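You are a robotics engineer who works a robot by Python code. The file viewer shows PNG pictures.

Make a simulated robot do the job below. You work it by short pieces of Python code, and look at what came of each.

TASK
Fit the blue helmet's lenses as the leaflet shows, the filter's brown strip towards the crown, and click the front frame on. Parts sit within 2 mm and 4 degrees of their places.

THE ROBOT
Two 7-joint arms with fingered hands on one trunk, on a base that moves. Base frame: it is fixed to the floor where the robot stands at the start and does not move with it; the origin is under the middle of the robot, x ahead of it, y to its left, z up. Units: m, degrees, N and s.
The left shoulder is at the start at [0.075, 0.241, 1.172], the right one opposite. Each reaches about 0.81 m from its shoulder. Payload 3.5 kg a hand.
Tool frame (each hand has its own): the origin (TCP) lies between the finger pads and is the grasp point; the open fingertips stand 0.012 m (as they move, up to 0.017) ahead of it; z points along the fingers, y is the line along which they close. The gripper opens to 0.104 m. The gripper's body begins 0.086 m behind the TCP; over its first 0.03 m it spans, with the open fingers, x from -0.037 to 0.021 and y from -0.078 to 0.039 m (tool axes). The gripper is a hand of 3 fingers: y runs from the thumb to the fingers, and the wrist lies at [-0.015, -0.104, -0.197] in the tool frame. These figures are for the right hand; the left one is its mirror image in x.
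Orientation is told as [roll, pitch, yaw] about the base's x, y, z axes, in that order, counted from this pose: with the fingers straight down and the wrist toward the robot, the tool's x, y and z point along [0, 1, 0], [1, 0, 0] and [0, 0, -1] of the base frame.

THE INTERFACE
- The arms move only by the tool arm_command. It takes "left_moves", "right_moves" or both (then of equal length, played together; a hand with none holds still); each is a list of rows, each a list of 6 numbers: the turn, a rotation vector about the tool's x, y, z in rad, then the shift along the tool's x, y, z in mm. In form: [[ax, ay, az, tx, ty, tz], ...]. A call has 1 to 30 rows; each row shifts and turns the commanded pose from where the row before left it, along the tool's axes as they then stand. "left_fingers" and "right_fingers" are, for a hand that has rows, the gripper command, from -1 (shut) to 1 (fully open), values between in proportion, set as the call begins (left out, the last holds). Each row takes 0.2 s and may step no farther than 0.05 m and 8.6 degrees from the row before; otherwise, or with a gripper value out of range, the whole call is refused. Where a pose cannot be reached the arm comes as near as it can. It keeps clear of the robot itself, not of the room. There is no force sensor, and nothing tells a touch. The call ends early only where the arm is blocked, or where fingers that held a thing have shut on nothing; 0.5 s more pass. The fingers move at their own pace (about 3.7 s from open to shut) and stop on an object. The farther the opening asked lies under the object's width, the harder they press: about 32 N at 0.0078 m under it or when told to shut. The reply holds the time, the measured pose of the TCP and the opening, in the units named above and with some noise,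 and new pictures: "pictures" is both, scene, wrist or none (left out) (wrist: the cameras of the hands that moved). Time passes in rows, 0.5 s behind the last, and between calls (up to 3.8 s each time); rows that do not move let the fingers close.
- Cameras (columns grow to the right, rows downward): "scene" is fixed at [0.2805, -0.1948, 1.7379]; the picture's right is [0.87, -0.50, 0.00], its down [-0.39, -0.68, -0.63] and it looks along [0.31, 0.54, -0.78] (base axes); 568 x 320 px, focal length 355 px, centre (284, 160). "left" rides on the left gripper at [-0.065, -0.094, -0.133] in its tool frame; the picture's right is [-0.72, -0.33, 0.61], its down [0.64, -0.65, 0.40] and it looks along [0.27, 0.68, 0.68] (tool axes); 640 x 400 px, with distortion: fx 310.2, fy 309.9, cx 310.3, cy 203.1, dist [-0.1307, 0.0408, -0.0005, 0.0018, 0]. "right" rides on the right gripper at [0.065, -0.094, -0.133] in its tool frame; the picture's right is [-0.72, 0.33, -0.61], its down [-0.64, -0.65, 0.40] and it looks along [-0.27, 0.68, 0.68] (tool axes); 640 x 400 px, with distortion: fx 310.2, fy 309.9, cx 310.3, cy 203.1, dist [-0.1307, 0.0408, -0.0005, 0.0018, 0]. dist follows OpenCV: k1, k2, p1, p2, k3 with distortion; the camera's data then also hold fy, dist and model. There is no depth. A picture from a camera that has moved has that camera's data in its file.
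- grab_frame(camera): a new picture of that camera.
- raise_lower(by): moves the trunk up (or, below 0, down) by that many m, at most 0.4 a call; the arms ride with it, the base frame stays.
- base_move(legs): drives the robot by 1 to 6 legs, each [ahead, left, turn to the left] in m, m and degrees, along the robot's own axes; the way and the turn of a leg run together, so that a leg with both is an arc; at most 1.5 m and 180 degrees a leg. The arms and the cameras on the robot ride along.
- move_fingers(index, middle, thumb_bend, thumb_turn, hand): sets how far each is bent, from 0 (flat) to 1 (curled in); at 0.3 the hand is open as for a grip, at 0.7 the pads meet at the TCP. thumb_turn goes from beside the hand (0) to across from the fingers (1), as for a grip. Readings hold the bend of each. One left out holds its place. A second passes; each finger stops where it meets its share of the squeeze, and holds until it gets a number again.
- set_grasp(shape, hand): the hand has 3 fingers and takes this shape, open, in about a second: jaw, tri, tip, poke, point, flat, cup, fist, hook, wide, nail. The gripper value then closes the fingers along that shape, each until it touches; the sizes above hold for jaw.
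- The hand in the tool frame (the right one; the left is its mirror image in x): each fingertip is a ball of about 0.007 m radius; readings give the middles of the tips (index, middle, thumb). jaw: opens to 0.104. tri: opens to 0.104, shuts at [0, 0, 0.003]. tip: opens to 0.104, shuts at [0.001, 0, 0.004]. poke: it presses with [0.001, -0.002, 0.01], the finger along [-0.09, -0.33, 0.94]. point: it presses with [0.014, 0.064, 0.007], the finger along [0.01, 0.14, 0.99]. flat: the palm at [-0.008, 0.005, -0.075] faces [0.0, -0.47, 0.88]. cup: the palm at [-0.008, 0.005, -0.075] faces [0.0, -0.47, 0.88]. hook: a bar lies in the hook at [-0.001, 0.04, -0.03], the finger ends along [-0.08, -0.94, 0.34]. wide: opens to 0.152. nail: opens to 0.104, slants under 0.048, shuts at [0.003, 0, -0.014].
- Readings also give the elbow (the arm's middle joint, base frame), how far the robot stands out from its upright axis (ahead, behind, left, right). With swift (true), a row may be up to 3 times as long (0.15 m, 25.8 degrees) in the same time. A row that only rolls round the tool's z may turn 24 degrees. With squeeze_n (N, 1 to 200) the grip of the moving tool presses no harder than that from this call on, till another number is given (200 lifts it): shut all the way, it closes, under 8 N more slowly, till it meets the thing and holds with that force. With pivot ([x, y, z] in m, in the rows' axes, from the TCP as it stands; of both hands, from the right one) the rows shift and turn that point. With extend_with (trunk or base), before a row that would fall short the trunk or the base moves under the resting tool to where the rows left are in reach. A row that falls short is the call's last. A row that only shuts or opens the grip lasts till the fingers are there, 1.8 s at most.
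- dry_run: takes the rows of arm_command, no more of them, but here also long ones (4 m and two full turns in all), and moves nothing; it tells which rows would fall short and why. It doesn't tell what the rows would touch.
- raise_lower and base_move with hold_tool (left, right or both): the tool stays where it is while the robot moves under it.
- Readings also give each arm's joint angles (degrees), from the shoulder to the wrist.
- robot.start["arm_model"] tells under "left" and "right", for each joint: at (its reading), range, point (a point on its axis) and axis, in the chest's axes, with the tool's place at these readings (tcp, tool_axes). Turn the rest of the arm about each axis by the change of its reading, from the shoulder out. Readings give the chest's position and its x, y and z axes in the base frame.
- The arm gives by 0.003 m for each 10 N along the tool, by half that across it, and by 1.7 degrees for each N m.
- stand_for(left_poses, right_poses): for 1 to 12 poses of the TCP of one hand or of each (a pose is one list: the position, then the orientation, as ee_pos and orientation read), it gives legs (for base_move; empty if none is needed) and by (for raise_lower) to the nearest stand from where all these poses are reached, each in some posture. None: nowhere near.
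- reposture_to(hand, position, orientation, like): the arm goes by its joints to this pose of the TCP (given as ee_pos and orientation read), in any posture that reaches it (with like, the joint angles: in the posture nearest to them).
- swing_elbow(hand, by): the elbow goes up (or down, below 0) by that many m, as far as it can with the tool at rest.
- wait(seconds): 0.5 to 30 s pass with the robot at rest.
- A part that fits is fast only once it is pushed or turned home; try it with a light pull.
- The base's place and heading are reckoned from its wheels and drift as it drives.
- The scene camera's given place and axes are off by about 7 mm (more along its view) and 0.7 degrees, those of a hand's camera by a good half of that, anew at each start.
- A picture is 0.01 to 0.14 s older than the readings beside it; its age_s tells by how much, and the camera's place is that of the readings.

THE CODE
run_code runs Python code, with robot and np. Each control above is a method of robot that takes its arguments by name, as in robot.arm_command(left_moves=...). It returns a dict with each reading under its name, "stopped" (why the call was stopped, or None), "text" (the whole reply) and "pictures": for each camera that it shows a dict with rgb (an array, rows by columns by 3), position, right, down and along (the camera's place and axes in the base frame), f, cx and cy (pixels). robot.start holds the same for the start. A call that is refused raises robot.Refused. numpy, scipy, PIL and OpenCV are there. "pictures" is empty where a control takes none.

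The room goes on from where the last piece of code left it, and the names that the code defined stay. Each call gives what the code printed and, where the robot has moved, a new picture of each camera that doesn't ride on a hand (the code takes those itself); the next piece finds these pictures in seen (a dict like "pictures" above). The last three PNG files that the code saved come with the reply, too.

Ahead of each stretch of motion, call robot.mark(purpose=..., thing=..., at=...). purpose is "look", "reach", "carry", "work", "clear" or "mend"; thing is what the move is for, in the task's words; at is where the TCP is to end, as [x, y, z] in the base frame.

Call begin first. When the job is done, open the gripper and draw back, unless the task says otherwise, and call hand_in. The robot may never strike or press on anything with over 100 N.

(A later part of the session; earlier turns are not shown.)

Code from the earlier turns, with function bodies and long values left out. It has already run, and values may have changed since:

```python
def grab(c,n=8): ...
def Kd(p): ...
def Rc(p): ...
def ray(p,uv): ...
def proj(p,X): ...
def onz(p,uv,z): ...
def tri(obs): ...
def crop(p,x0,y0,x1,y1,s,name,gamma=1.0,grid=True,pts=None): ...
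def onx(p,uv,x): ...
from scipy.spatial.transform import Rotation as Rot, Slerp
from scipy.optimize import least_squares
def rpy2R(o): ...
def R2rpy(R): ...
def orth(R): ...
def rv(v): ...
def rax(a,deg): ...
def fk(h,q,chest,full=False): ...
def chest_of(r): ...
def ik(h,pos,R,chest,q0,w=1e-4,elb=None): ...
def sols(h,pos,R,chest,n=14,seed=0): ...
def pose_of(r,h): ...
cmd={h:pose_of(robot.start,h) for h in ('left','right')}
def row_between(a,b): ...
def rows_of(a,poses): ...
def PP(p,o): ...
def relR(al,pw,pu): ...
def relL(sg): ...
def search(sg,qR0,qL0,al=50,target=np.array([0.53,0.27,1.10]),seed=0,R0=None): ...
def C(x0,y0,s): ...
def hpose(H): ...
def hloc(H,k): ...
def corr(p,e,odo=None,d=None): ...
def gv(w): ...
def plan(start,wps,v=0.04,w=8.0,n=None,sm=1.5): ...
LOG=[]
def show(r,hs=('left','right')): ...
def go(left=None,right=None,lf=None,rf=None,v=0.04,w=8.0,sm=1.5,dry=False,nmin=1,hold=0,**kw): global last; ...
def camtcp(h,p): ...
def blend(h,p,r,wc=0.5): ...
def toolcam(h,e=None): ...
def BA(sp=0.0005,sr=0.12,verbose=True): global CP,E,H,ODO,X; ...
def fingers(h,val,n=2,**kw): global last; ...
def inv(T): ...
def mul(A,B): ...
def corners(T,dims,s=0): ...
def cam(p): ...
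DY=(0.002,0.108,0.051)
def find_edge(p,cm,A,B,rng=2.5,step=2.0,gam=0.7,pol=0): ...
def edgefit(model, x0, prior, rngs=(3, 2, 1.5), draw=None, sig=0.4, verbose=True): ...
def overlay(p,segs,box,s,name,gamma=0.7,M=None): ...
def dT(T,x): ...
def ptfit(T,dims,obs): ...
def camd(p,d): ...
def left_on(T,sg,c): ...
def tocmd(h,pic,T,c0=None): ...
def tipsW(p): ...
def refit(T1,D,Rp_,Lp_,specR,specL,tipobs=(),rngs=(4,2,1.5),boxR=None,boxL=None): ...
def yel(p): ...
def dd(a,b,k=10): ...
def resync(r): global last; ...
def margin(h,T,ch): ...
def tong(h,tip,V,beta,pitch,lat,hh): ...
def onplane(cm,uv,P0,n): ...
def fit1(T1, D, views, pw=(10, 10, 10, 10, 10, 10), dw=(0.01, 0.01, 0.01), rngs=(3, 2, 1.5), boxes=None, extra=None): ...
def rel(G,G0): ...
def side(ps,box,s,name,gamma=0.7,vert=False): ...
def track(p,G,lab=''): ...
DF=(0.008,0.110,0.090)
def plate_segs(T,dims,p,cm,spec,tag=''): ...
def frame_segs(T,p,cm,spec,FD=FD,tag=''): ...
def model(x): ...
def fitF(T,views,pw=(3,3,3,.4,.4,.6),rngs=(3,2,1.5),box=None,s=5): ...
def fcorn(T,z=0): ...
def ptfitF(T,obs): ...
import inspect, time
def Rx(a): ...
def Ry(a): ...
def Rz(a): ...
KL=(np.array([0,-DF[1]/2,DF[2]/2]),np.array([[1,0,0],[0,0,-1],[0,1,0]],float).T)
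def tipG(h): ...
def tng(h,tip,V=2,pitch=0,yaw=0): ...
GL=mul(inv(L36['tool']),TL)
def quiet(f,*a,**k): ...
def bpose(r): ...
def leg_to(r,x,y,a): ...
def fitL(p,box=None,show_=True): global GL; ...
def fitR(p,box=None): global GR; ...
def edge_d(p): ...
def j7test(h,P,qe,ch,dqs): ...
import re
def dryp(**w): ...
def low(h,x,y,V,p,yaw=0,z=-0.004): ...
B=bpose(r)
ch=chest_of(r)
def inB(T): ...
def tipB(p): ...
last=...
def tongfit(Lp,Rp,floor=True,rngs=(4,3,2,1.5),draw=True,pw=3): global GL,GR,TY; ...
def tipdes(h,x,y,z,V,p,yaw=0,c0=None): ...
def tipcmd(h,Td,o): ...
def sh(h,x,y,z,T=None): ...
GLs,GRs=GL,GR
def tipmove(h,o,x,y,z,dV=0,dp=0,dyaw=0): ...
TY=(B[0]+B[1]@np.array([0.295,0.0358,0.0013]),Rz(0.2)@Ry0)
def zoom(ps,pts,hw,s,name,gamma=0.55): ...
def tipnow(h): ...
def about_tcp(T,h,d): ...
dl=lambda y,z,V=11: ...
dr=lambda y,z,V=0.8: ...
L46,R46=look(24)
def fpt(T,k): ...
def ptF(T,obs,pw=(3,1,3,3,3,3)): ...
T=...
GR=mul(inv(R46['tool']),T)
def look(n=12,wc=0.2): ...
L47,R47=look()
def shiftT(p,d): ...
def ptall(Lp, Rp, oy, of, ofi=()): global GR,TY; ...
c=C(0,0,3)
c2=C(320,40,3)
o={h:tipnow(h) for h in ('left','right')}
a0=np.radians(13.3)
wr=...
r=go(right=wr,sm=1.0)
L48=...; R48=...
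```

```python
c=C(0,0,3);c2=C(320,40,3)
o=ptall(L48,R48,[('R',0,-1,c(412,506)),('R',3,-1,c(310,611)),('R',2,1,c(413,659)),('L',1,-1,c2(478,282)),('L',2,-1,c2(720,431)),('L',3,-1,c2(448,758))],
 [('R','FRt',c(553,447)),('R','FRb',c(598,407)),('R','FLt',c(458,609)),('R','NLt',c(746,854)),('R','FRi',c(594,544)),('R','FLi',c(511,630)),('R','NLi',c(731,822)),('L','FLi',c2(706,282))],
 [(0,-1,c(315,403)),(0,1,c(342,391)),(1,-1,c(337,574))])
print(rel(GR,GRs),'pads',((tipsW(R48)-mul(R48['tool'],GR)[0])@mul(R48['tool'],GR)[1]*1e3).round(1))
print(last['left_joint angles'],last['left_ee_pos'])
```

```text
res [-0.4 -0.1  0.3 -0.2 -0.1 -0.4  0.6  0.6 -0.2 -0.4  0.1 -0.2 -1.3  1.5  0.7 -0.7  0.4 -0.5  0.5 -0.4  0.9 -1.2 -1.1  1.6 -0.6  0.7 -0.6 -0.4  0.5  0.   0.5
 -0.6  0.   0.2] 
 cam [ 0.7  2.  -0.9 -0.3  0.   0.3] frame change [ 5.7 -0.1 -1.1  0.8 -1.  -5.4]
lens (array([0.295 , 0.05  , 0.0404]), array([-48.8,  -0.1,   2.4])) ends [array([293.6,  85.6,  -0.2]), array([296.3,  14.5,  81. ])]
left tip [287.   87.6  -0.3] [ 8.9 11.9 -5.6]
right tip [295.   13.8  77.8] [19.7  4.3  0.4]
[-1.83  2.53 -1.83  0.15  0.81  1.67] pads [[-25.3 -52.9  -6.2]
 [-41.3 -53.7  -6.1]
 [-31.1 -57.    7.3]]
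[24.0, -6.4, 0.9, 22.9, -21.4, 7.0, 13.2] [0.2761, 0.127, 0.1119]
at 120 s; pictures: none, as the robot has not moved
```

```python
def tipabs(h,x,y,z,V,p,yaw=0): return tipdes(h,x,y,z,V,p,yaw,c0=(0,0))
def ncmd(h,Td): return mul(Td,inv(tipG(h)))
for h in ('left','right'):
    X=mul(inv(B),tipnow(h));print(h,'cmd tip',(X[0]*1e3).round(1),Rot.from_matrix(X[1]).as_euler('xyz',degrees=True).round(1))
wr=[tipcmd('right',tipabs('right',295,40,74,-19,4,1.5),o),tipcmd('right',tipabs('right',295,68,65,-18,3,2.4),o)]
wl=[sh('left',0,0.3,0.3)+(0.00012,),sh('left',0.5,2.5,4)+(0.004,),ncmd('left',tipabs('left',290.5,88.5,20,6,6,1.5))+(0.006,)]
print([round(margin('left',T_,ch)*1e3,1) for T_ in wl],[round(margin('right',T_,ch)*1e3,1) for T_ in wr])
robot.mark(purpose='mend',thing='yellow inner lens',at=wr[-1][0].tolist())
r=go(left=wl,right=wr,v=0.007,w=3,sm=1.0)
if r:
    L49,R49=look();fitL(L49);crop(R49,0,40,320,360,3,'a.png',0.6);crop(L49,320,60,640,360,3,'b.png',0.6)
```

```text
left cmd tip [287.7  88.6   0.1] [ 8.9 11.9 -5.8]
right cmd tip [298.7  16.4  77.7] [19.8  4.1  0.5]
[np.float64(3.0), np.float64(6.8), np.float64(16.4)] [np.float64(41.2), np.float64(29.3)]
10 rows t 123.0 stopped None
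  left [0.2675 0.1419 0.1317] [-7.8, 5.0, -34.0] err mm [-0.9 -2.   0.3] deg [ 0.1  0.  -0. ] w 0.0018 q [12.2, -3.8, -5.2, 39.0, -1.8, 9.0, 6.3] 
    tips [[-0.0059, 0.0077, 0.0033], [0.012, 0.0076, 0.003], [0.001, -0.0104, 0.0032]] bend [0.7, 0.7, 0.68, 1.0]
  right [ 0.1659 -0.0217  0.156 ] [15.6, 17.1, -25.1] err mm [ 0.9 -0.9  1.9] deg [ 0.   0.1 -0.3] w 0.0002 q [30.5, 10.1, -74.3, 48.8, -25.0, -21.6, 96.5] 
    tips [[0.0055, 0.0053, 0.0026], [-0.0106, 0.0047, 0.0029], [-0.0001, -0.0089, 0.0026]] bend [0.71, 0.71, 0.68, 1.0]
filter change [-0.09 -0.19 -0.1   0.11 -0.11 -0.14] tip [-0.0422  0.0001  0.1189] pads [[7.1, 48.8, -17.4], [7.7, 44.9, -34.8], [-10.7, 46.9, -24.7]]
at 123 s; pictures: scene, a.png, b.png
```

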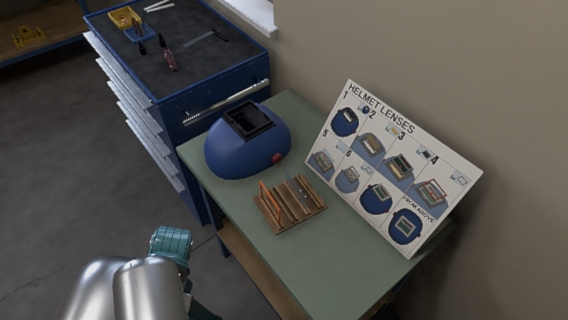

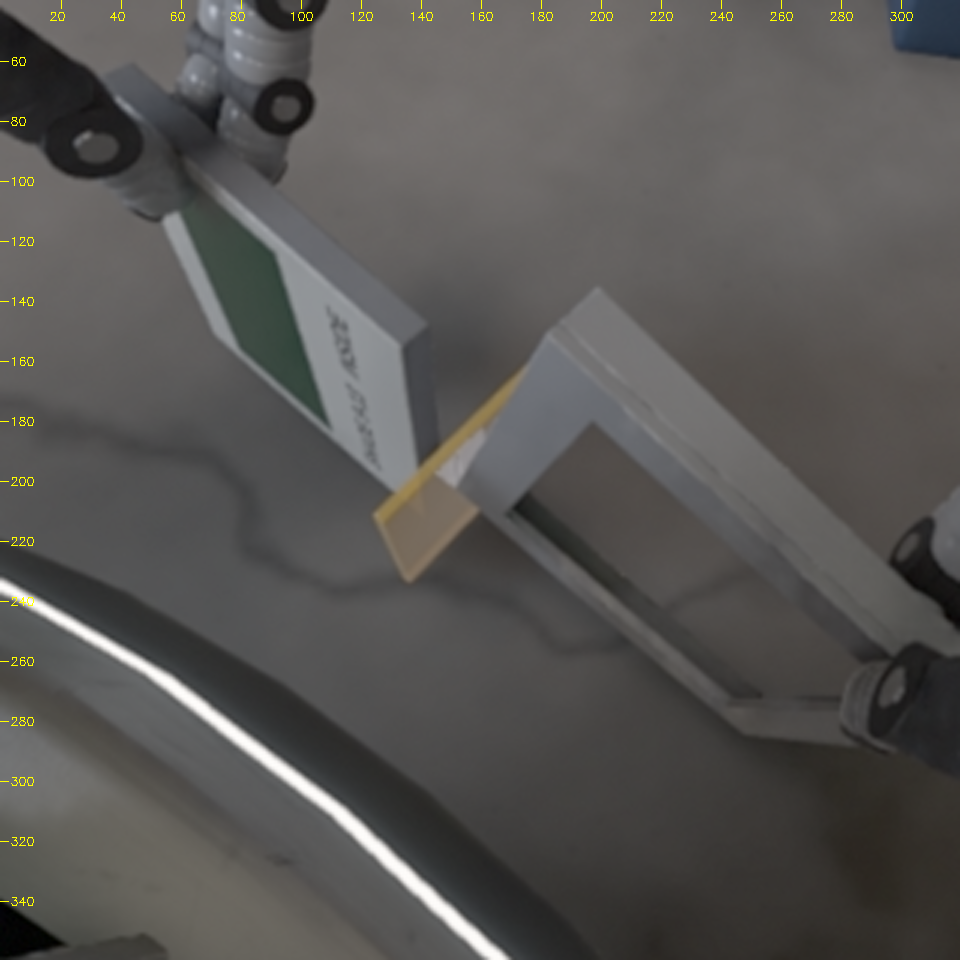

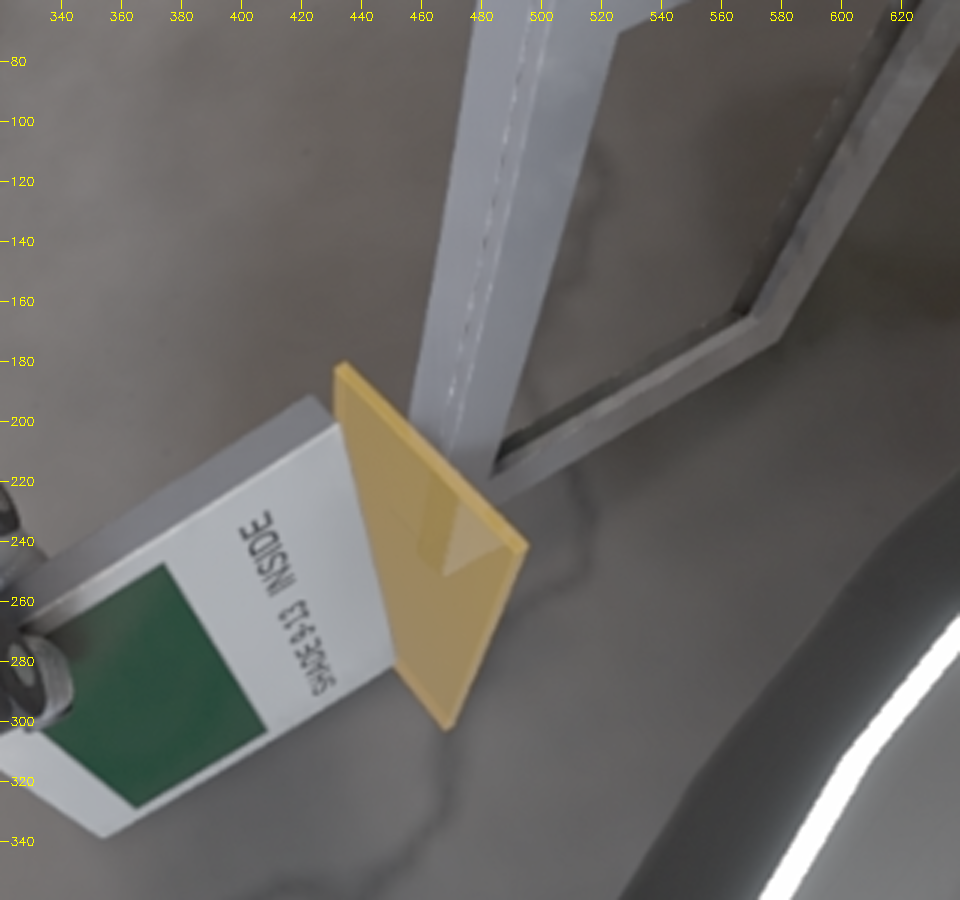

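```python
c=C(0,40,3);c2=C(320,60,3)
o=ptall(L49,R49,[('R',2,-1,c(372,515)),('R',3,1,c(409,584)),('L',1,-1,c2(333,367)),('L',1,1,c2(346,360)),('L',2,1,c2(529,546)),('L',3,-1,c2(446,732))],
 [('R','FRt',c(549,333)),('R','FRb',c(598,287)),('R','NLt',c(743,733)),('R','FRi',c(593,422)),('R','FLi',c(506,514)),('R','NLi',c(728,700)),('L','FLi',c2(491,478)),('L','FRi',c2(619,33)),('L','NLi',c2(750,315)),('L','NLt',c2(779,341))],
 [(0,-1,c(401,346)),(0,1,c(429,326))])
print(rel(GR,GRs));print('cam gap',B[1].T@(L49['position']-R49['position']))
```

```text
res [-0.1 -0.  -0.6 -0.7  1.1  0.  -0.6  0.8 -0.3 -0.5  0.5 -0.7 -0.6  0.2  0.  -0.1  0.8 -0.7  0.7 -0.1 -0.5  0.4 -0.3  0.8 -0.4 -0.5 -0.3 -0.2  1.9  1.7 -1.6
 -1.   0.4  0.3  0.4 -0.2] 
 cam [ 2.1  1.6 -0.5  0.1 -0.1  0.1] frame change [ 0.3  0.6  0.   0.2 -0.5 -0.3]
lens (array([0.2947, 0.0748, 0.0518]), array([-77.5,   0.1,   1.8])) ends [array([294.3,  86.4,  -0.9]), array([295.2,  63.1, 104.5])]
left tip [290.1  87.5  20.1] [6.2 6.2 1.4]
right tip [298.1  69.6  66.3] [18.6  2.8  2.8]
[-1.56  3.11 -1.78  0.34  0.32  1.4 ]
cam gap [-0.0352  0.1279 -0.0416]
at 123 s; pictures: none, as the robot has not moved
```

```python
GRu=GR;GLu=GL
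wr=[sh('right',-2.5,6.5,0),sh('right',-2.5,16.5,4)];wl=[sh('left',0.5,-3.5,0.5)]
robot.mark(purpose='mend',thing='yellow inner lens',at=wr[-1][0].tolist())
r=go(left=wl,right=wr,v=0.004,sm=1.0)
if r:
    L50,R50=look();fitL(L50);crop(R50,0,40,320,360,3,'a.png',0.6);crop(L50,320,60,640,360,3,'b.png',0.6)
```

```text
6 rows t 124.7 stopped None
  left [0.2672 0.1397 0.1317] [-7.7, 5.0, -34.0] err mm [ 0.3 -1.  -0.2] deg [ 0.1 -0.  -0. ] w 0.0018 q [12.7, -3.4, -7.3, 38.3, 6.3, 9.4, 0.1] 
    tips [[-0.0059, 0.0077, 0.0033], [0.0122, 0.0056, 0.0023], [0.0005, -0.0091, 0.003]] bend [0.7, 0.71, 0.68, 1.0]
  right [ 0.1719 -0.006   0.1576] [15.5, 17.1, -25.1] err mm [-0.1 -0.4 -0.5] deg [-0.1  0.2 -0.3] w 0.0003 q [30.3, 8.1, -74.2, 48.4, -25.0, -23.2, 95.8] 
    tips [[0.0055, 0.0053, 0.0026], [-0.0107, 0.0038, 0.0025], [-0.0001, -0.0089, 0.0026]] bend [0.71, 0.71, 0.68, 1.0]
filter change [ 1.35 -0.98 -3.32  4.35  3.66  0.87] tip [-0.0335  0.0047  0.1212] pads [[7.5, 48.5, -17.4], [7.2, 43.8, -35.0], [-8.6, 46.6, -25.1]]
at 125 s; pictures: scene, a.png, b.png
```

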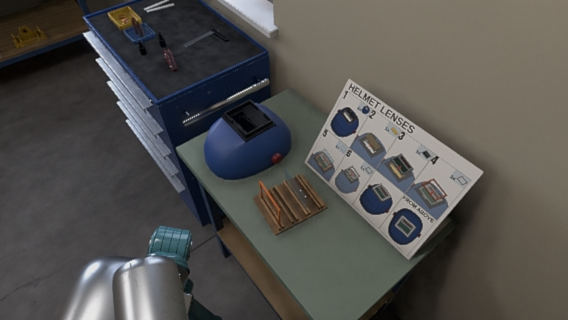

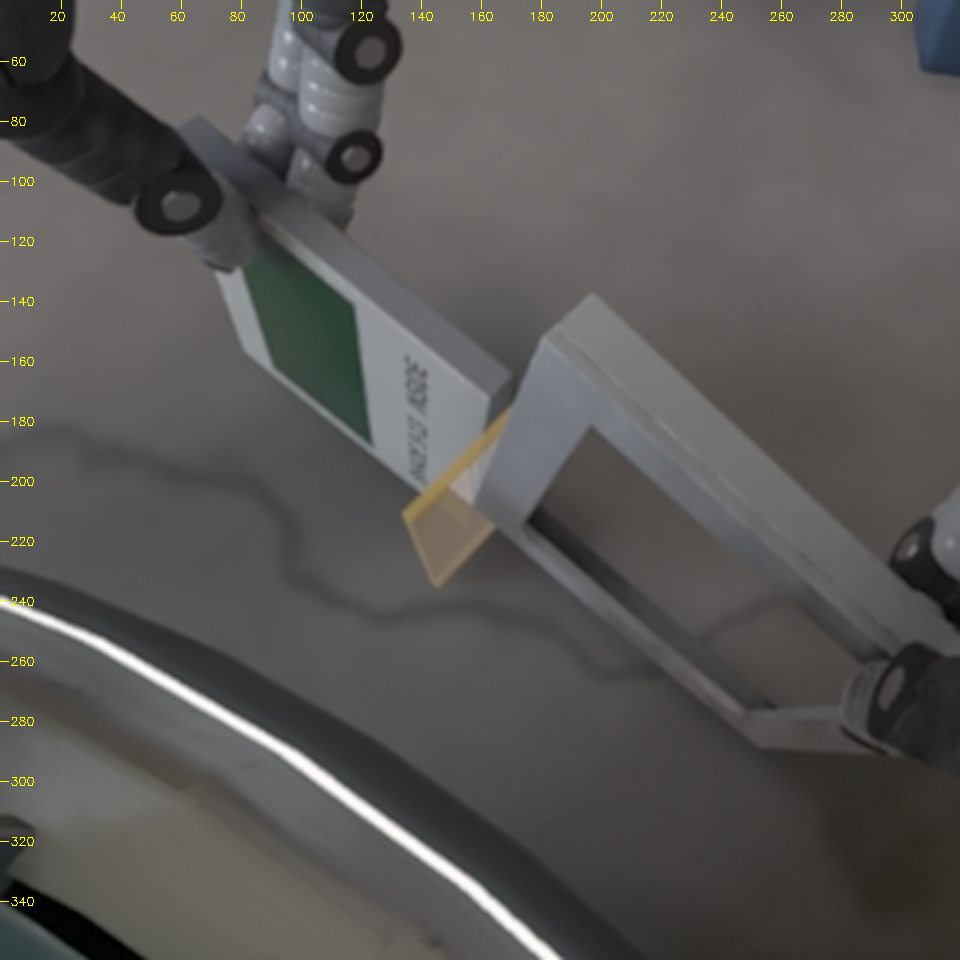

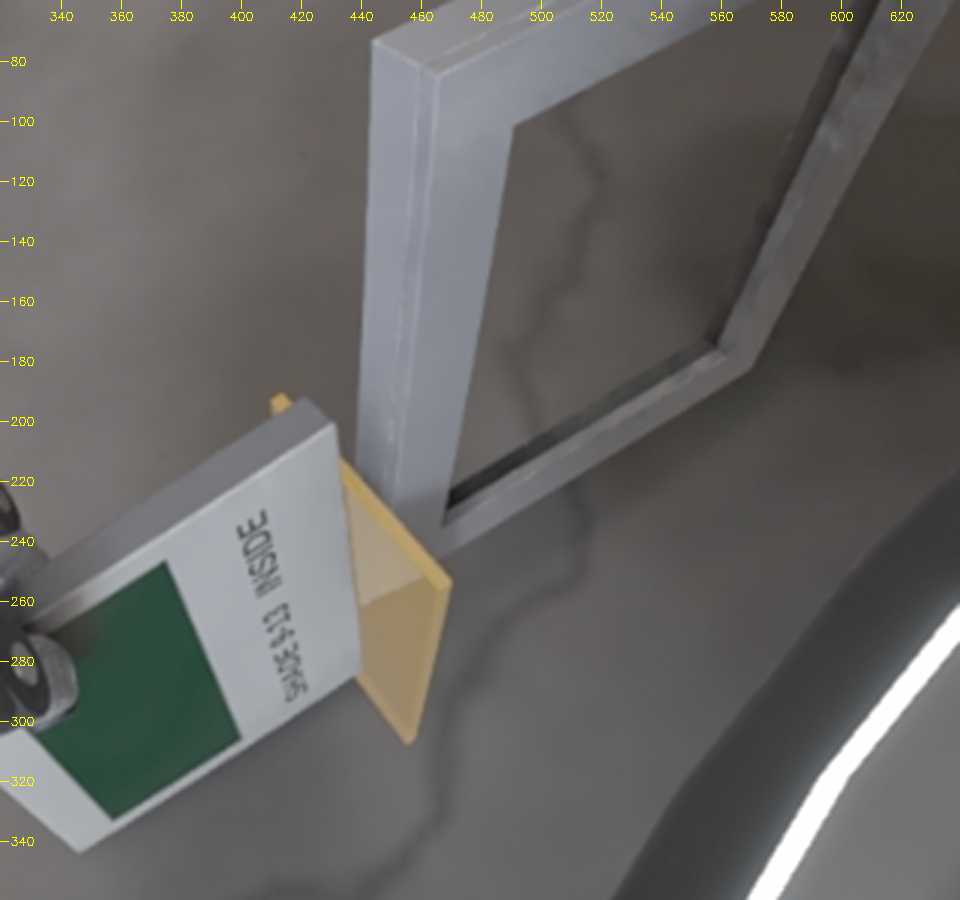

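```python
c=C(0,40,3);c2=C(320,60,3)
o=ptall(L50,R50,[('R',2,-1,c(401,514)),('R',3,1,c(438,588)),('L',1,-1,c2(269,399)),('L',1,1,c2(283,391)),('L',2,1,c2(453,580)),('L',3,-1,c2(406,746))],
 [('R','FRt',c(544,338)),('R','FRb',c(593,292)),('R','NLt',c(760,746)),('R','FRi',c(591,427)),('R','FLi',c(522,523)),('R','NLi',c(742,711)),('L','FLi',c2(442,526)),('L','FRi',c2(514,126)),('L','NLi',c2(722,346)),('L','NLt',c2(751,371)),('L','FRt',c2(439,77)),('L','FRb',c2(372,39))],
 [(0,-1,c(488,399)),(0,1,c(513,374))])
print(rel(GR,GRu))
def clampinfo(o):
    Tf=mul(o['left'],inv(KL))
    print('frame tip in filter tip frame',rel(o['right'],o['left']),'\nlens centre in it',(o['left'][1].T@(TY[0]-o['left'][0])*1e3).round(1),'normal',(o['left'][1].T@TY[1][:,0]).round(3),'long',(o['left'][1].T@TY[1][:,1]).round(3))
clampinfo(o)
```

```text
res [ 0.3 -0.1 -0.9 -1.   1.1 -0.3 -0.8  0.7 -0.1  0.   0.9 -0.7 -0.7 -0.1 -0.1  0.1  0.5 -0.8  0.6 -0.4 -0.2  1.4 -0.1  1.  -0.3 -1.   0.4  0.3  0.4  2.6 -0.9
 -1.5 -0.6 -0.5  0.1 -0.   0.6 -0.2  0.3  0.1] 
 cam [ 2.   1.3 -0.9 -0.1  0.   0.1] frame change [-2.7  1.2 -0.1 -0.5  1.   3. ]
lens (array([0.2971, 0.0847, 0.0523]), array([-79.4,  -0. ,   1.8])) ends [array([296.8,  94.7,  -0.8]), array([297.4,  74.8, 105.4])]
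left tip [294.7  93.4  15.6] [11.   4.8  4.9]
right tip [297.1  80.4  62.9] [15.2  2.7  1.6]
[-2.74  1.2  -0.11 -0.51  0.97  2.95]
frame tip in filter tip frame [-2.68 -3.93 48.96  4.49 -2.76 -2.69] 
lens centre in it [-1.4 -1.7 37.8] normal [-0.036 -0.999  0.002] long [ 0.093 -0.006 -0.996]
at 125 s; pictures: none, as the robot has not moved
```

```python
wl=[sh('left',0,0,12)+(0.005,),sh('left',5,0,90)];wr=[sh('right',0,0,12)+(0.005,),sh('right',6,0.5,90)]
robot.mark(purpose='mend',thing='yellow inner lens',at=wr[-1][0].tolist())
r=go(left=wl,right=wr,v=0.012,sm=2.0)
if r:
    L51,R51=look();fitL(L51);crop(R51,0,40,320,360,3,'a.png',0.6);crop(L51,320,60,640,360,3,'b.png',0.6)
```

```text
11 rows t 128.8 stopped None
  left [0.2705 0.1366 0.2226] [-7.7, 5.1, -34.0] err mm [-0.6 -1.3  0.7] deg [ 0.2  0.1 -0. ] w 0.0018 q [6.0, 22.8, -46.1, 81.7, 136.2, 30.7, -93.6] 
    tips [[-0.0056, 0.007, 0.0034], [0.0111, 0.0068, 0.0034], [0.0007, -0.0101, 0.0031]] bend [0.7, 0.7, 0.68, 1.0]
  right [ 0.1772 -0.0093  0.2481] [15.5, 17.2, -25.1] err mm [-0.  -0.8 -0. ] deg [-0.   0.3 -0.3] w 0.0001 q [30.9, 22.7, -78.1, 84.6, -11.7, -44.8, 86.3] 
    tips [[0.0048, 0.0047, 0.0026], [-0.0085, 0.0042, 0.0022], [-0.0001, -0.0089, 0.0026]] bend [0.71, 0.71, 0.68, 1.0]
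filter change [ 0.6  -0.79 -2.04  1.85 -0.49  1.37] tip [-0.029   0.0059  0.1221] pads [[7.2, 48.4, -17.3], [8.4, 42.7, -32.9], [-9.3, 46.6, -24.8]]
at 129 s; pictures: scene, a.png, b.png
```

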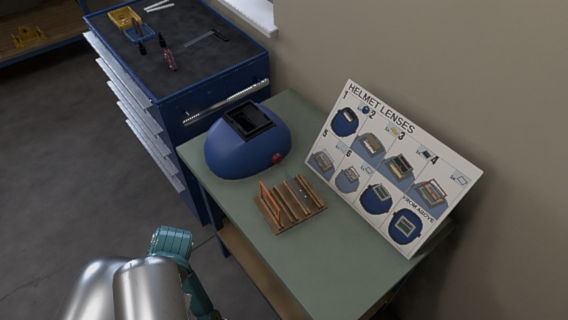

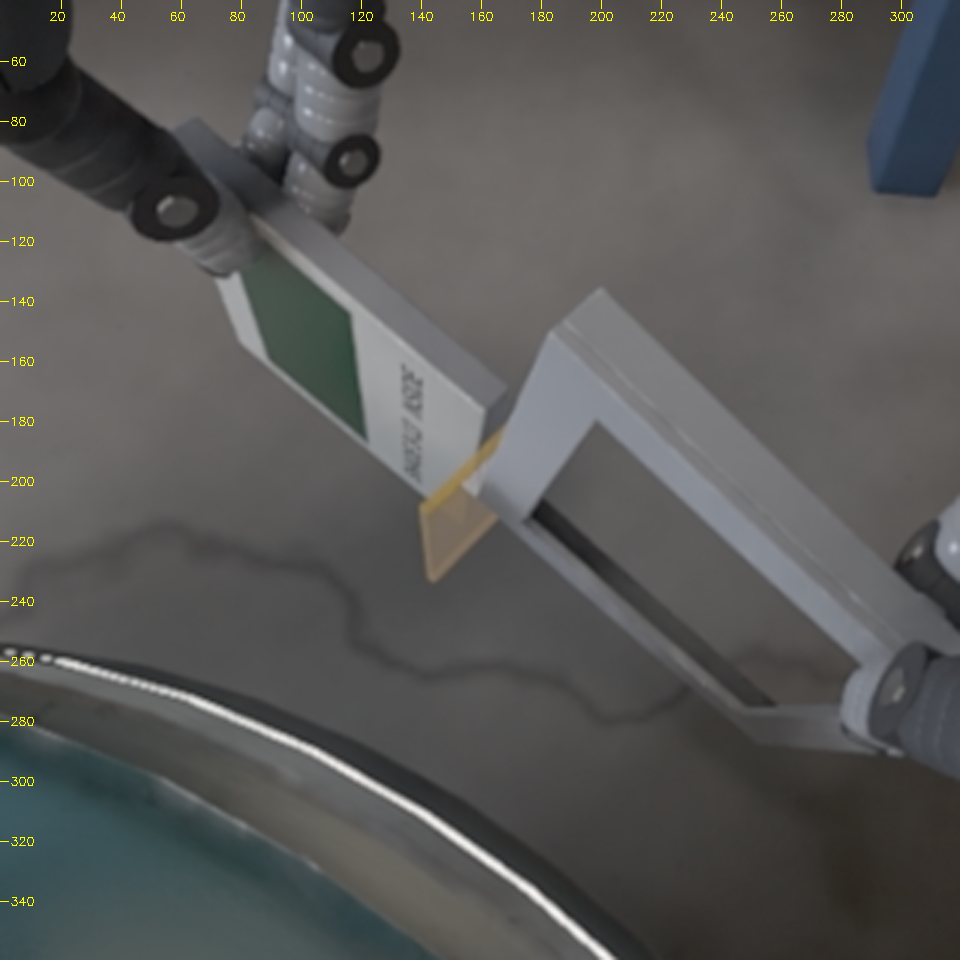

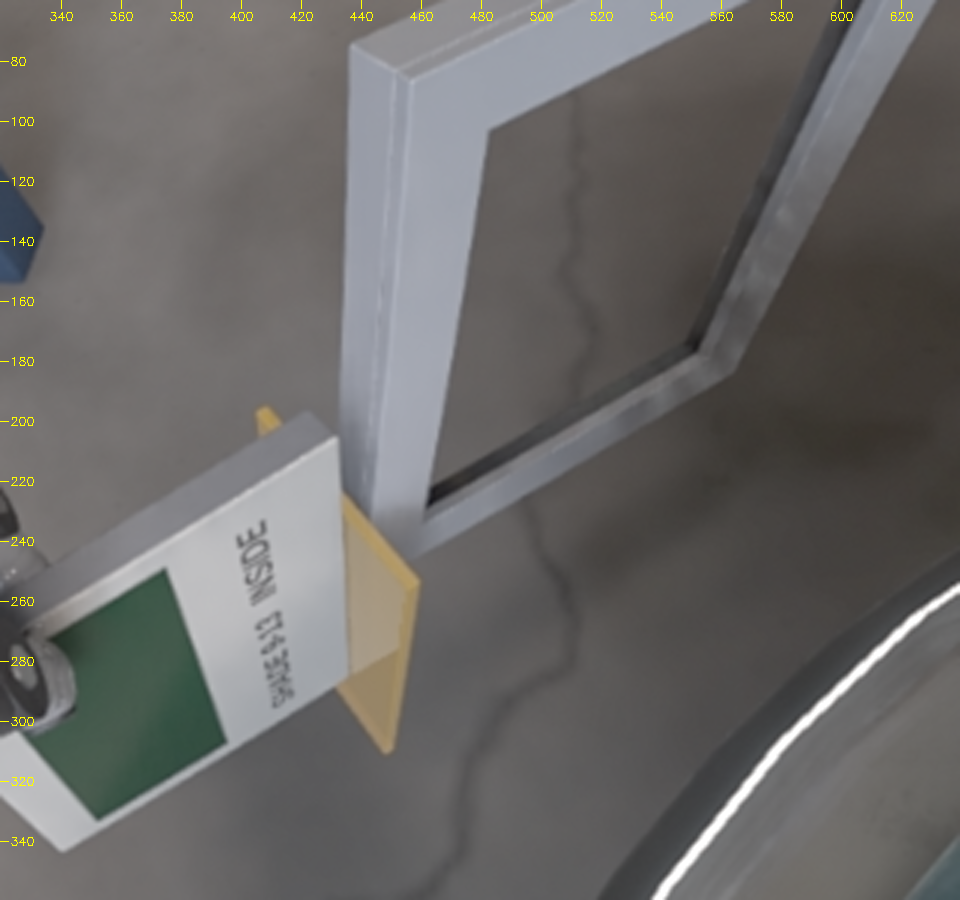

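```python
c=C(0,40,3);c2=C(320,60,3);TY=(TY[0]+[0,0,0.09],TY[1])
o=ptall(L51,R51,[('R',2,-1,c(418,506)),('R',3,1,c(433,584)),('L',1,-1,c2(254,412)),('L',1,1,c2(267,405)),('L',2,1,c2(420,580)),('L',3,-1,c2(385,756))],
 [('R','FRt',c(552,332)),('R','FRb',c(602,288)),('R','NLt',c(760,743)),('R','FRi',c(597,421)),('R','FLi',c(527,518)),('R','NLi',c(741,708)),('L','FLi',c2(424,511)),('L','FRi',c2(490,131)),('L','NLi',c2(703,348)),('L','NLt',c2(734,372)),('L','FRt',c2(411,81)),('L','FRb',c2(349,46))],
 [(0,-1,c(485,410)),(0,1,c(508,385))])
print(rel(GR,GRu));clampinfo(o)
for r_,c_ in LOG[:1]: print(r_['chest position'],r_['chest axes'],r_['robot x, y, heading'])
print(robot.start['chest position'],robot.start['chest axes'])
for zc,xc,dz,dx in ((1.31,0.04,0.4,0),(1.6,0.04,0.69,0),(1.6,0.04,0.85,0.05),(1.6,0.04,0.94,0.18),(1.6,0.04,0.885,0.18),(1.65,0.04,0.885,0.18)):
    chx=mul(B,(np.array([xc,0,zc]),np.eye(3)))
    for h in ('left','right'):
        T=sh(h,dx*1e3,0,dz*1e3);q,e=ik(h,T[0],T[1],chx,np.array(last[h+'_joint angles']));print(zc,dz,dx,h,q.round(),round(e,4),round(margin(h,T,chx),3))
```

```text
res [ 0.2  0.  -1.  -1.   1.  -0.2 -0.7  0.7 -0.2 -0.   0.9 -0.8 -0.5 -0.1 -0.1  0.1  0.4 -0.6  0.6 -0.4  0.6  0.6  0.3  1.  -0.9  1.1 -0.2  0.1  0.9  2.  -0.7
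 -1.7 -0.2  0.1  0.5 -0.7 -0.4  0.2 -0.1  0.4] 
 cam [ 2.4  0.9 -1.4  0.1  0.1 -0. ] frame change [ 0.1  1.5 -1.6 -0.6  1.5 -0. ]
lens (array([0.3057, 0.0888, 0.1334]), array([-77.8,   2.2,   1.5])) ends [array([303.4, 100.2,  80.6]), array([308. ,  77.4, 186.1])]
left tip [300.   97.1 105.6] [12.7  3.6  4.1]
right tip [306.7  81.3 152.5] [15.2  2.4  0.2]
[-2.77  2.72 -1.7  -1.16  2.46  2.94]
frame tip in filter tip frame [ 2.54 -5.49 49.6   2.67 -2.19 -3.52] 
lens centre in it [ 3.3 -2.3 29.3] normal [-0.038 -0.999  0.006] long [ 0.035 -0.007 -0.999]
[0.0951, 0.1192, 1.176] [[0.9883, 0.0023, -0.1525], [-0.0023, 1.0, 0.0001], [0.1525, 0.0003, 0.9883]] [0.0377, 0.1169, 0.1]
[0.0553, -0.0011, 1.1747] [[0.9881, 0.0, -0.1537], [0.0, 1.0, 0.0], [0.1537, 0.0, 0.9881]]
1.31 0.4 0 left [  1.  21. -56.  67. 156.  29. -98.] 0.0 0.068
1.31 0.4 0 right [ 23.  16. -86.  66.  10. -35.  81.] 0.0001 0.063
1.6 0.69 0 left [  1.  21. -56.  67. 156.  29. -98.] 0.0 0.068
1.6 0.69 0 right [ 23.  16. -86.  66.  10. -35.  81.] 0.0001 0.063
1.6 0.85 0.05 left [ -20.  -12.   -7.  107.  164.   55. -172.] 0.1255 0.191
1.6 0.85 0.05 right [ 35.  28. -81. 100.  25. -61.  76.] 0.0 0.166
1.6 0.94 0.18 left [   6.  -14.   -4.  100.  164.   74. -172.] 0.1417 0.165
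1.6 0.94 0.18 right [ 48.  21. -68.  86.  43. -67.  57.] 0.0001 0.12
1.6 0.885 0.18 left [   5.  -14.   -2.   90.  164.   63. -172.] 0.1384 0.132
1.6 0.885 0.18 right [ 44.  19. -70.  77.  41. -59.  54.] 0.0001 0.093
1.65 0.885 0.18 left [   7.  -14.    1.   78.  164.   52. -172.] 0.1311 0.098
1.65 0.885 0.18 right [ 42.  15. -71.  66.  41. -51.  50.] 0.0001 0.065
at 129 s; pictures: none, as the robot has not moved
```

```python
piv=o['right'][0].copy()
def rigid(h,dx,dy,dz,roll=0,pitch=0,yaw=0,T=None,pv=None):
    T=cmd[h] if T is None else T;pv=piv if pv is None else pv
    R=B[1]@Rz(yaw)@Ry(pitch)@Rx(roll)@B[1].T
    return (pv+R@(T[0]-pv)+B[1]@np.array([dx,dy,dz])/1e3,R@T[1])
def famtest(W,N=22):
    P=plan(cmd['left'],[rigid('left',*w) for w in W],0.015,3,N,1.0)
    Te=P[-1];ex=[(Te[0],Rz(k*30)@Te[1]) for k in (1,2,3,4,5,6)]
    t=robot.dry_run(left_moves=rows_of(cmd['left'],P+[rigid('left',250,60,200)]))['text'].split('\n')[0]
    m=re.search(r'\((row \d+: [^;]*)',t);return m.group(1)[:34] if m else 'OK'
print(famtest([(60,0,0,0,0)]))
t0=time.time()
for p1 in (0,-4,-8):
    print(p1,[famtest([(0,0,-60,r1*0.4,p1),(0,0,-60,r1,p1*0.6),(30,0,-40,r1,4),(60,0,0,0,0)]) for r1 in (-4,-7,-10,-13,-16)])
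print(time.time()-t0)
```

```text
row 23: joint 5 at its end (1 is a
0 ['row 23: joint 5 at its end (1 is a', 'row 23: joint 5 at its end (1 is a', 'row 23: joint 5 at its end (1 is a', 'row 23: joint 5 at its end (1 is a', 'row 23: joint 5 at its end (1 is a']
-4 ['row 23: joint 5 at its end (1 is a', 'row 23: joint 5 at its end (1 is a', 'row 23: joint 5 at its end (1 is a', 'row 23: joint 5 at its end (1 is a', 'row 23: joint 5 at its end (1 is a']
-8 ['row 23: joint 5 at its end (1 is a', 'row 23: joint 5 at its end (1 is a', 'row 23: joint 5 at its end (1 is a', 'row 23: joint 5 at its end (1 is a', 'row 23: joint 5 at its end (1 is a']
8.5317702293396
at 129 s; pictures: scene
```

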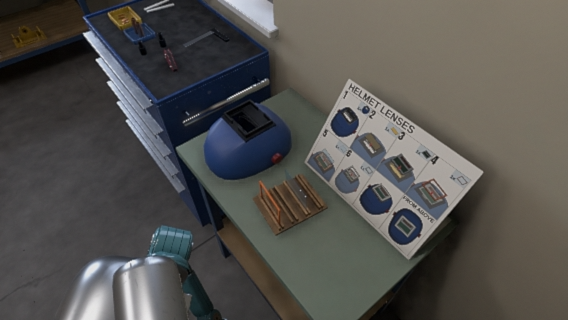

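```python
def ik3(h,T,chx,j3,q0=None):
    best=None
    for qq in ([10,10,j3,60,0,20,40],[10,10,j3,60,0,-20,40],[10,10,j3,60,90,20,-40]):
        def f(q):
            p,Rt=fk(h,q,chx);return np.r_[(p-T[0])*5,Rot.from_matrix(Rt@T[1].T).as_rotvec(),(q[2]-j3)*0.02]
        s=least_squares(f,np.array(qq,float),x_scale=50,max_nfev=40)
        if best is None or s.cost<best.cost: best=s
        if s.cost<1e-9: break
    return best.x
def bend(q): return (q[5]*np.array([np.cos(np.radians(q[4])),np.sin(np.radians(q[4]))])).round()
print(bend(np.array(last['left_joint angles'])))
for w in ((0,0,0,0,0),(0,0,-60,0,0),(0,0,-60,-10,0),(0,0,-60,0,-10),(0,0,0,-10,0),(0,0,0,0,-10),(0,50,0,0,0),(50,0,0,0,0),(0,0,-88,0,0)):
    print(w,[ (j3,bend(ik3('left',rigid('left',*w),ch,j3)).tolist()) for j3 in (-10,-30,-46,-70)])
```

```text
[-22.  21.]
(0, 0, 0, 0, 0) [(-10, [-14.0, 3.0]), (-30, [-17.0, 14.0]), (-46, [-22.0, 21.0]), (-70, [-30.0, 28.0])]
(0, 0, -60, 0, 0) [(-10, [-1.0, 2.0]), (-30, [-4.0, 13.0]), (-46, [-8.0, 20.0]), (-70, [-17.0, 27.0])]
(0, 0, -60, -10, 0) [(-10, [8.0, -9.0]), (-30, [9.0, 2.0]), (-46, [7.0, 11.0]), (-70, [1.0, 22.0])]
(0, 0, -60, 0, -10) [(-10, [19.0, 3.0]), (-30, [15.0, 18.0]), (-46, [10.0, 28.0]), (-70, [-3.0, 39.0])]
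(0, 0, 0, -10, 0) [(-10, [-7.0, -8.0]), (-30, [-7.0, 4.0]), (-46, [-9.0, 13.0]), (-70, [-14.0, 23.0])]
(0, 0, 0, 0, -10) [(-10, [4.0, 3.0]), (-30, [1.0, 19.0]), (-46, [-5.0, 30.0]), (-70, [-17.0, 41.0])]
(0, 50, 0, 0, 0) [(-10, [-14.0, -0.0]), (-30, [-16.0, 11.0]), (-46, [-19.0, 19.0]), (-70, [-26.0, 26.0])]
(50, 0, 0, 0, 0) [(-10, [-19.0, 2.0]), (-30, [-22.0, 11.0]), (-46, [-25.0, 17.0]), (-70, [-32.0, 22.0])]
(0, 0, -88, 0, 0) [(-10, [8.0, 2.0]), (-30, [5.0, 12.0]), (-46, [1.0, 19.0]), (-70, [-8.0, 26.0])]
at 129 s; pictures: none, as the robot has not moved
```

```python
for w in ((0,0,0,-16,0),(0,0,0,-20,0),(0,0,0,-24,0),(0,0,0,-28,0),(0,0,0,-24,6),(30,0,50,-24,0),(30,0,50,-20,0),(0,-60,0,-24,0)):
    print(w,[ (j3,bend(ik3('left',rigid('left',*w),ch,j3)).tolist()) for j3 in (-30,-46,-60)])
for dz in (0,-40):
    print(dz,[famtest([(0,0,dz,r1,0),(30,0,50,r1,0),(60,0,50,0,0)],N=26)[:15] for r1 in (-12,-15,-18,-21,-24,-27,-30,-34,-38)])
```

```text
(0, 0, 0, -16, 0) [(-30, [2.0, -1.0]), (-46, [1.0, 8.0]), (-60, [-1.0, 16.0])]
(0, 0, 0, -20, 0) [(-30, [9.0, -5.0]), (-46, [8.0, 6.0]), (-60, [7.0, 14.0])]
(0, 0, 0, -24, 0) [(-30, [16.0, -8.0]), (-46, [16.0, 3.0]), (-60, [15.0, 12.0])]
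(0, 0, 0, -28, 0) [(-30, [24.0, -12.0]), (-46, [25.0, 0.0]), (-60, [24.0, 10.0])]
(0, 0, 0, -24, 6) [(-30, [8.0, -12.0]), (-46, [9.0, -2.0]), (-60, [9.0, 6.0])]
(30, 0, 50, -24, 0) [(-30, [3.0, -8.0]), (-46, [3.0, 3.0]), (-60, [2.0, 11.0])]
(30, 0, 50, -20, 0) [(-30, [-4.0, -5.0]), (-46, [-4.0, 5.0]), (-60, [-5.0, 13.0])]
(0, -60, 0, -24, 0) [(-30, [11.0, -6.0]), (-46, [11.0, 5.0]), (-60, [9.0, 13.0])]
0 ['row 27: joint 5', 'row 27: joint 5', 'row 27: joint 5', 'row 27: joint 5', 'row 27: joint 5', 'row 27: joint 5', 'row 27: joint 5', 'row 27: joint 5', 'row 11: the arm']
-40 ['row 27: joint 5', 'row 27: joint 5', 'row 27: joint 5', 'row 27: joint 5', 'row 27: joint 5', 'row 10: the arm', 'row 9: the arm ', 'row 9: the arm ', 'row 8: the arm ']
at 129 s; pictures: scene
```

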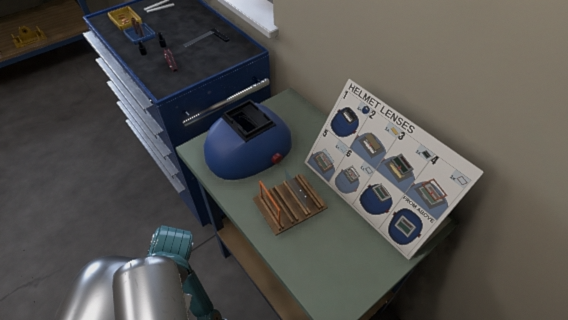

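```python
foot=TY[0]+TY[1][:,1]*0.054
def clampat(h,x,y,z,roll,pitch,yaw):
    d=B[1].T@(mul(B,(np.array([x,y,z]),np.eye(3)))[0]-foot)*1e3
    return rigid(h,*d,roll,pitch,yaw,pv=foot)
def famq(q):
    q=q.copy()
    if q[5]<0: q[4]+=180;q[5]*=-1;q[6]+=180
    q[4]=(q[4]+90)%360-90;q[6]=(q[6]+270)%360-270;return q
t0=time.time()
for zc in (1.655,):
  chx=mul(B,(np.array([0.0,0,zc]),np.eye(3)))
  for yaw,x,y in ((0,0.47,0.06),(0,0.47,-0.06),(15,0.47,0.06),(15,0.5,-0.05),(30,0.48,0.10),(30,0.42,0.2)):
    for roll in (0,10,20):
        Tl=clampat('left',x,y,0.99,roll,0,yaw);Tr=clampat('right',x,y,0.99,roll,0,yaw)
        print(zc,'yaw',yaw,x,y,'roll',roll,'marg',round(margin('left',Tl,chx),3),round(margin('right',Tr,chx),3),[famq(ik3('left',Tl,chx,j3))[[1,4,5,6]].round().astype(int).tolist() for j3 in (0,-25,-50)])
print(time.time()-t0)
```

```text
1.655 yaw 0 0.47 0.06 roll 0 marg 0.086 0.064 [[-14, 172, 55, -176], [4, 183, 56, -153], [17, 193, 53, -131]]
1.655 yaw 0 0.47 0.06 roll 10 marg 0.077 0.047 [[-22, 152, 54, -171], [-5, 166, 61, -151], [8, 180, 63, -131]]
1.655 yaw 0 0.47 0.06 roll 20 marg 0.054 0.015 [[-28, 131, 54, -162], [-14, 149, 64, -148], [-2, 169, 69, -131]]
1.655 yaw 0 0.47 -0.06 roll 0 marg 0.05 0.072 [[-27, 152, 47, -164], [-14, 166, 52, -145], [-3, 180, 54, -126]]
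1.655 yaw 0 0.47 -0.06 roll 10 marg 0.028 0.042 [[-33, 131, 48, -150], [-22, 150, 56, -138], [-13, 170, 60, -125]]
1.655 yaw 0 0.47 -0.06 roll 20 marg -0.006 -0.002 [[-35, 113, 49, -122], [-33, 137, 51, -120], [-31, 162, 53, -117]]
1.655 yaw 15 0.47 0.06 roll 0 marg 0.095 0.02 [[-18, 158, 54, -158], [1, 169, 60, -134], [15, 181, 62, -112]]
1.655 yaw 15 0.47 0.06 roll 10 marg 0.072 -0.009 [[-25, 139, 57, -151], [-8, 156, 66, -134], [5, 174, 71, -116]]
1.655 yaw 15 0.47 0.06 roll 20 marg 0.037 -0.05 [[-29, 123, 60, -140], [-17, 144, 69, -130], [-7, 166, 75, -117]]
1.655 yaw 15 0.5 -0.05 roll 0 marg 0.036 0.002 [[-28, 139, 47, -139], [-16, 156, 54, -125], [-6, 173, 58, -109]]
1.655 yaw 15 0.5 -0.05 roll 10 marg 0.004 -0.038 [[-31, 124, 51, -120], [-25, 146, 55, -115], [-21, 168, 57, -108]]
1.655 yaw 15 0.5 -0.05 roll 20 marg -0.039 -0.086 [[-33, 116, 53, -111], [-31, 140, 55, -109], [-29, 164, 56, -107]]
1.655 yaw 30 0.48 0.1 roll 0 marg 0.099 -0.044 [[-17, 150, 57, -141], [3, 164, 65, -118], [17, 178, 68, -98]]
1.655 yaw 30 0.48 0.1 roll 10 marg 0.069 -0.08 [[-22, 135, 62, -136], [-6, 154, 72, -120], [6, 174, 77, -103]]
1.655 yaw 30 0.48 0.1 roll 20 marg 0.027 -0.125 [[-25, 124, 66, -126], [-14, 147, 74, -117], [-6, 170, 79, -106]]
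1.655 yaw 30 0.42 0.2 roll 0 marg 0.153 -0.027 [[-2, 168, 61, -145], [22, 176, 65, -116], [37, 183, 65, -94]]
1.655 yaw 30 0.42 0.2 roll 10 marg 0.135 -0.053 [[-11, 151, 66, -147], [12, 165, 75, -123], [27, 180, 78, -101]]
1.655 yaw 30 0.42 0.2 roll 20 marg 0.102 -0.09 [[-18, 134, 69, -145], [2, 154, 81, -127], [16, 174, 87, -108]]
0.9429905414581299
at 129 s; pictures: none, as the robot has not moved
```

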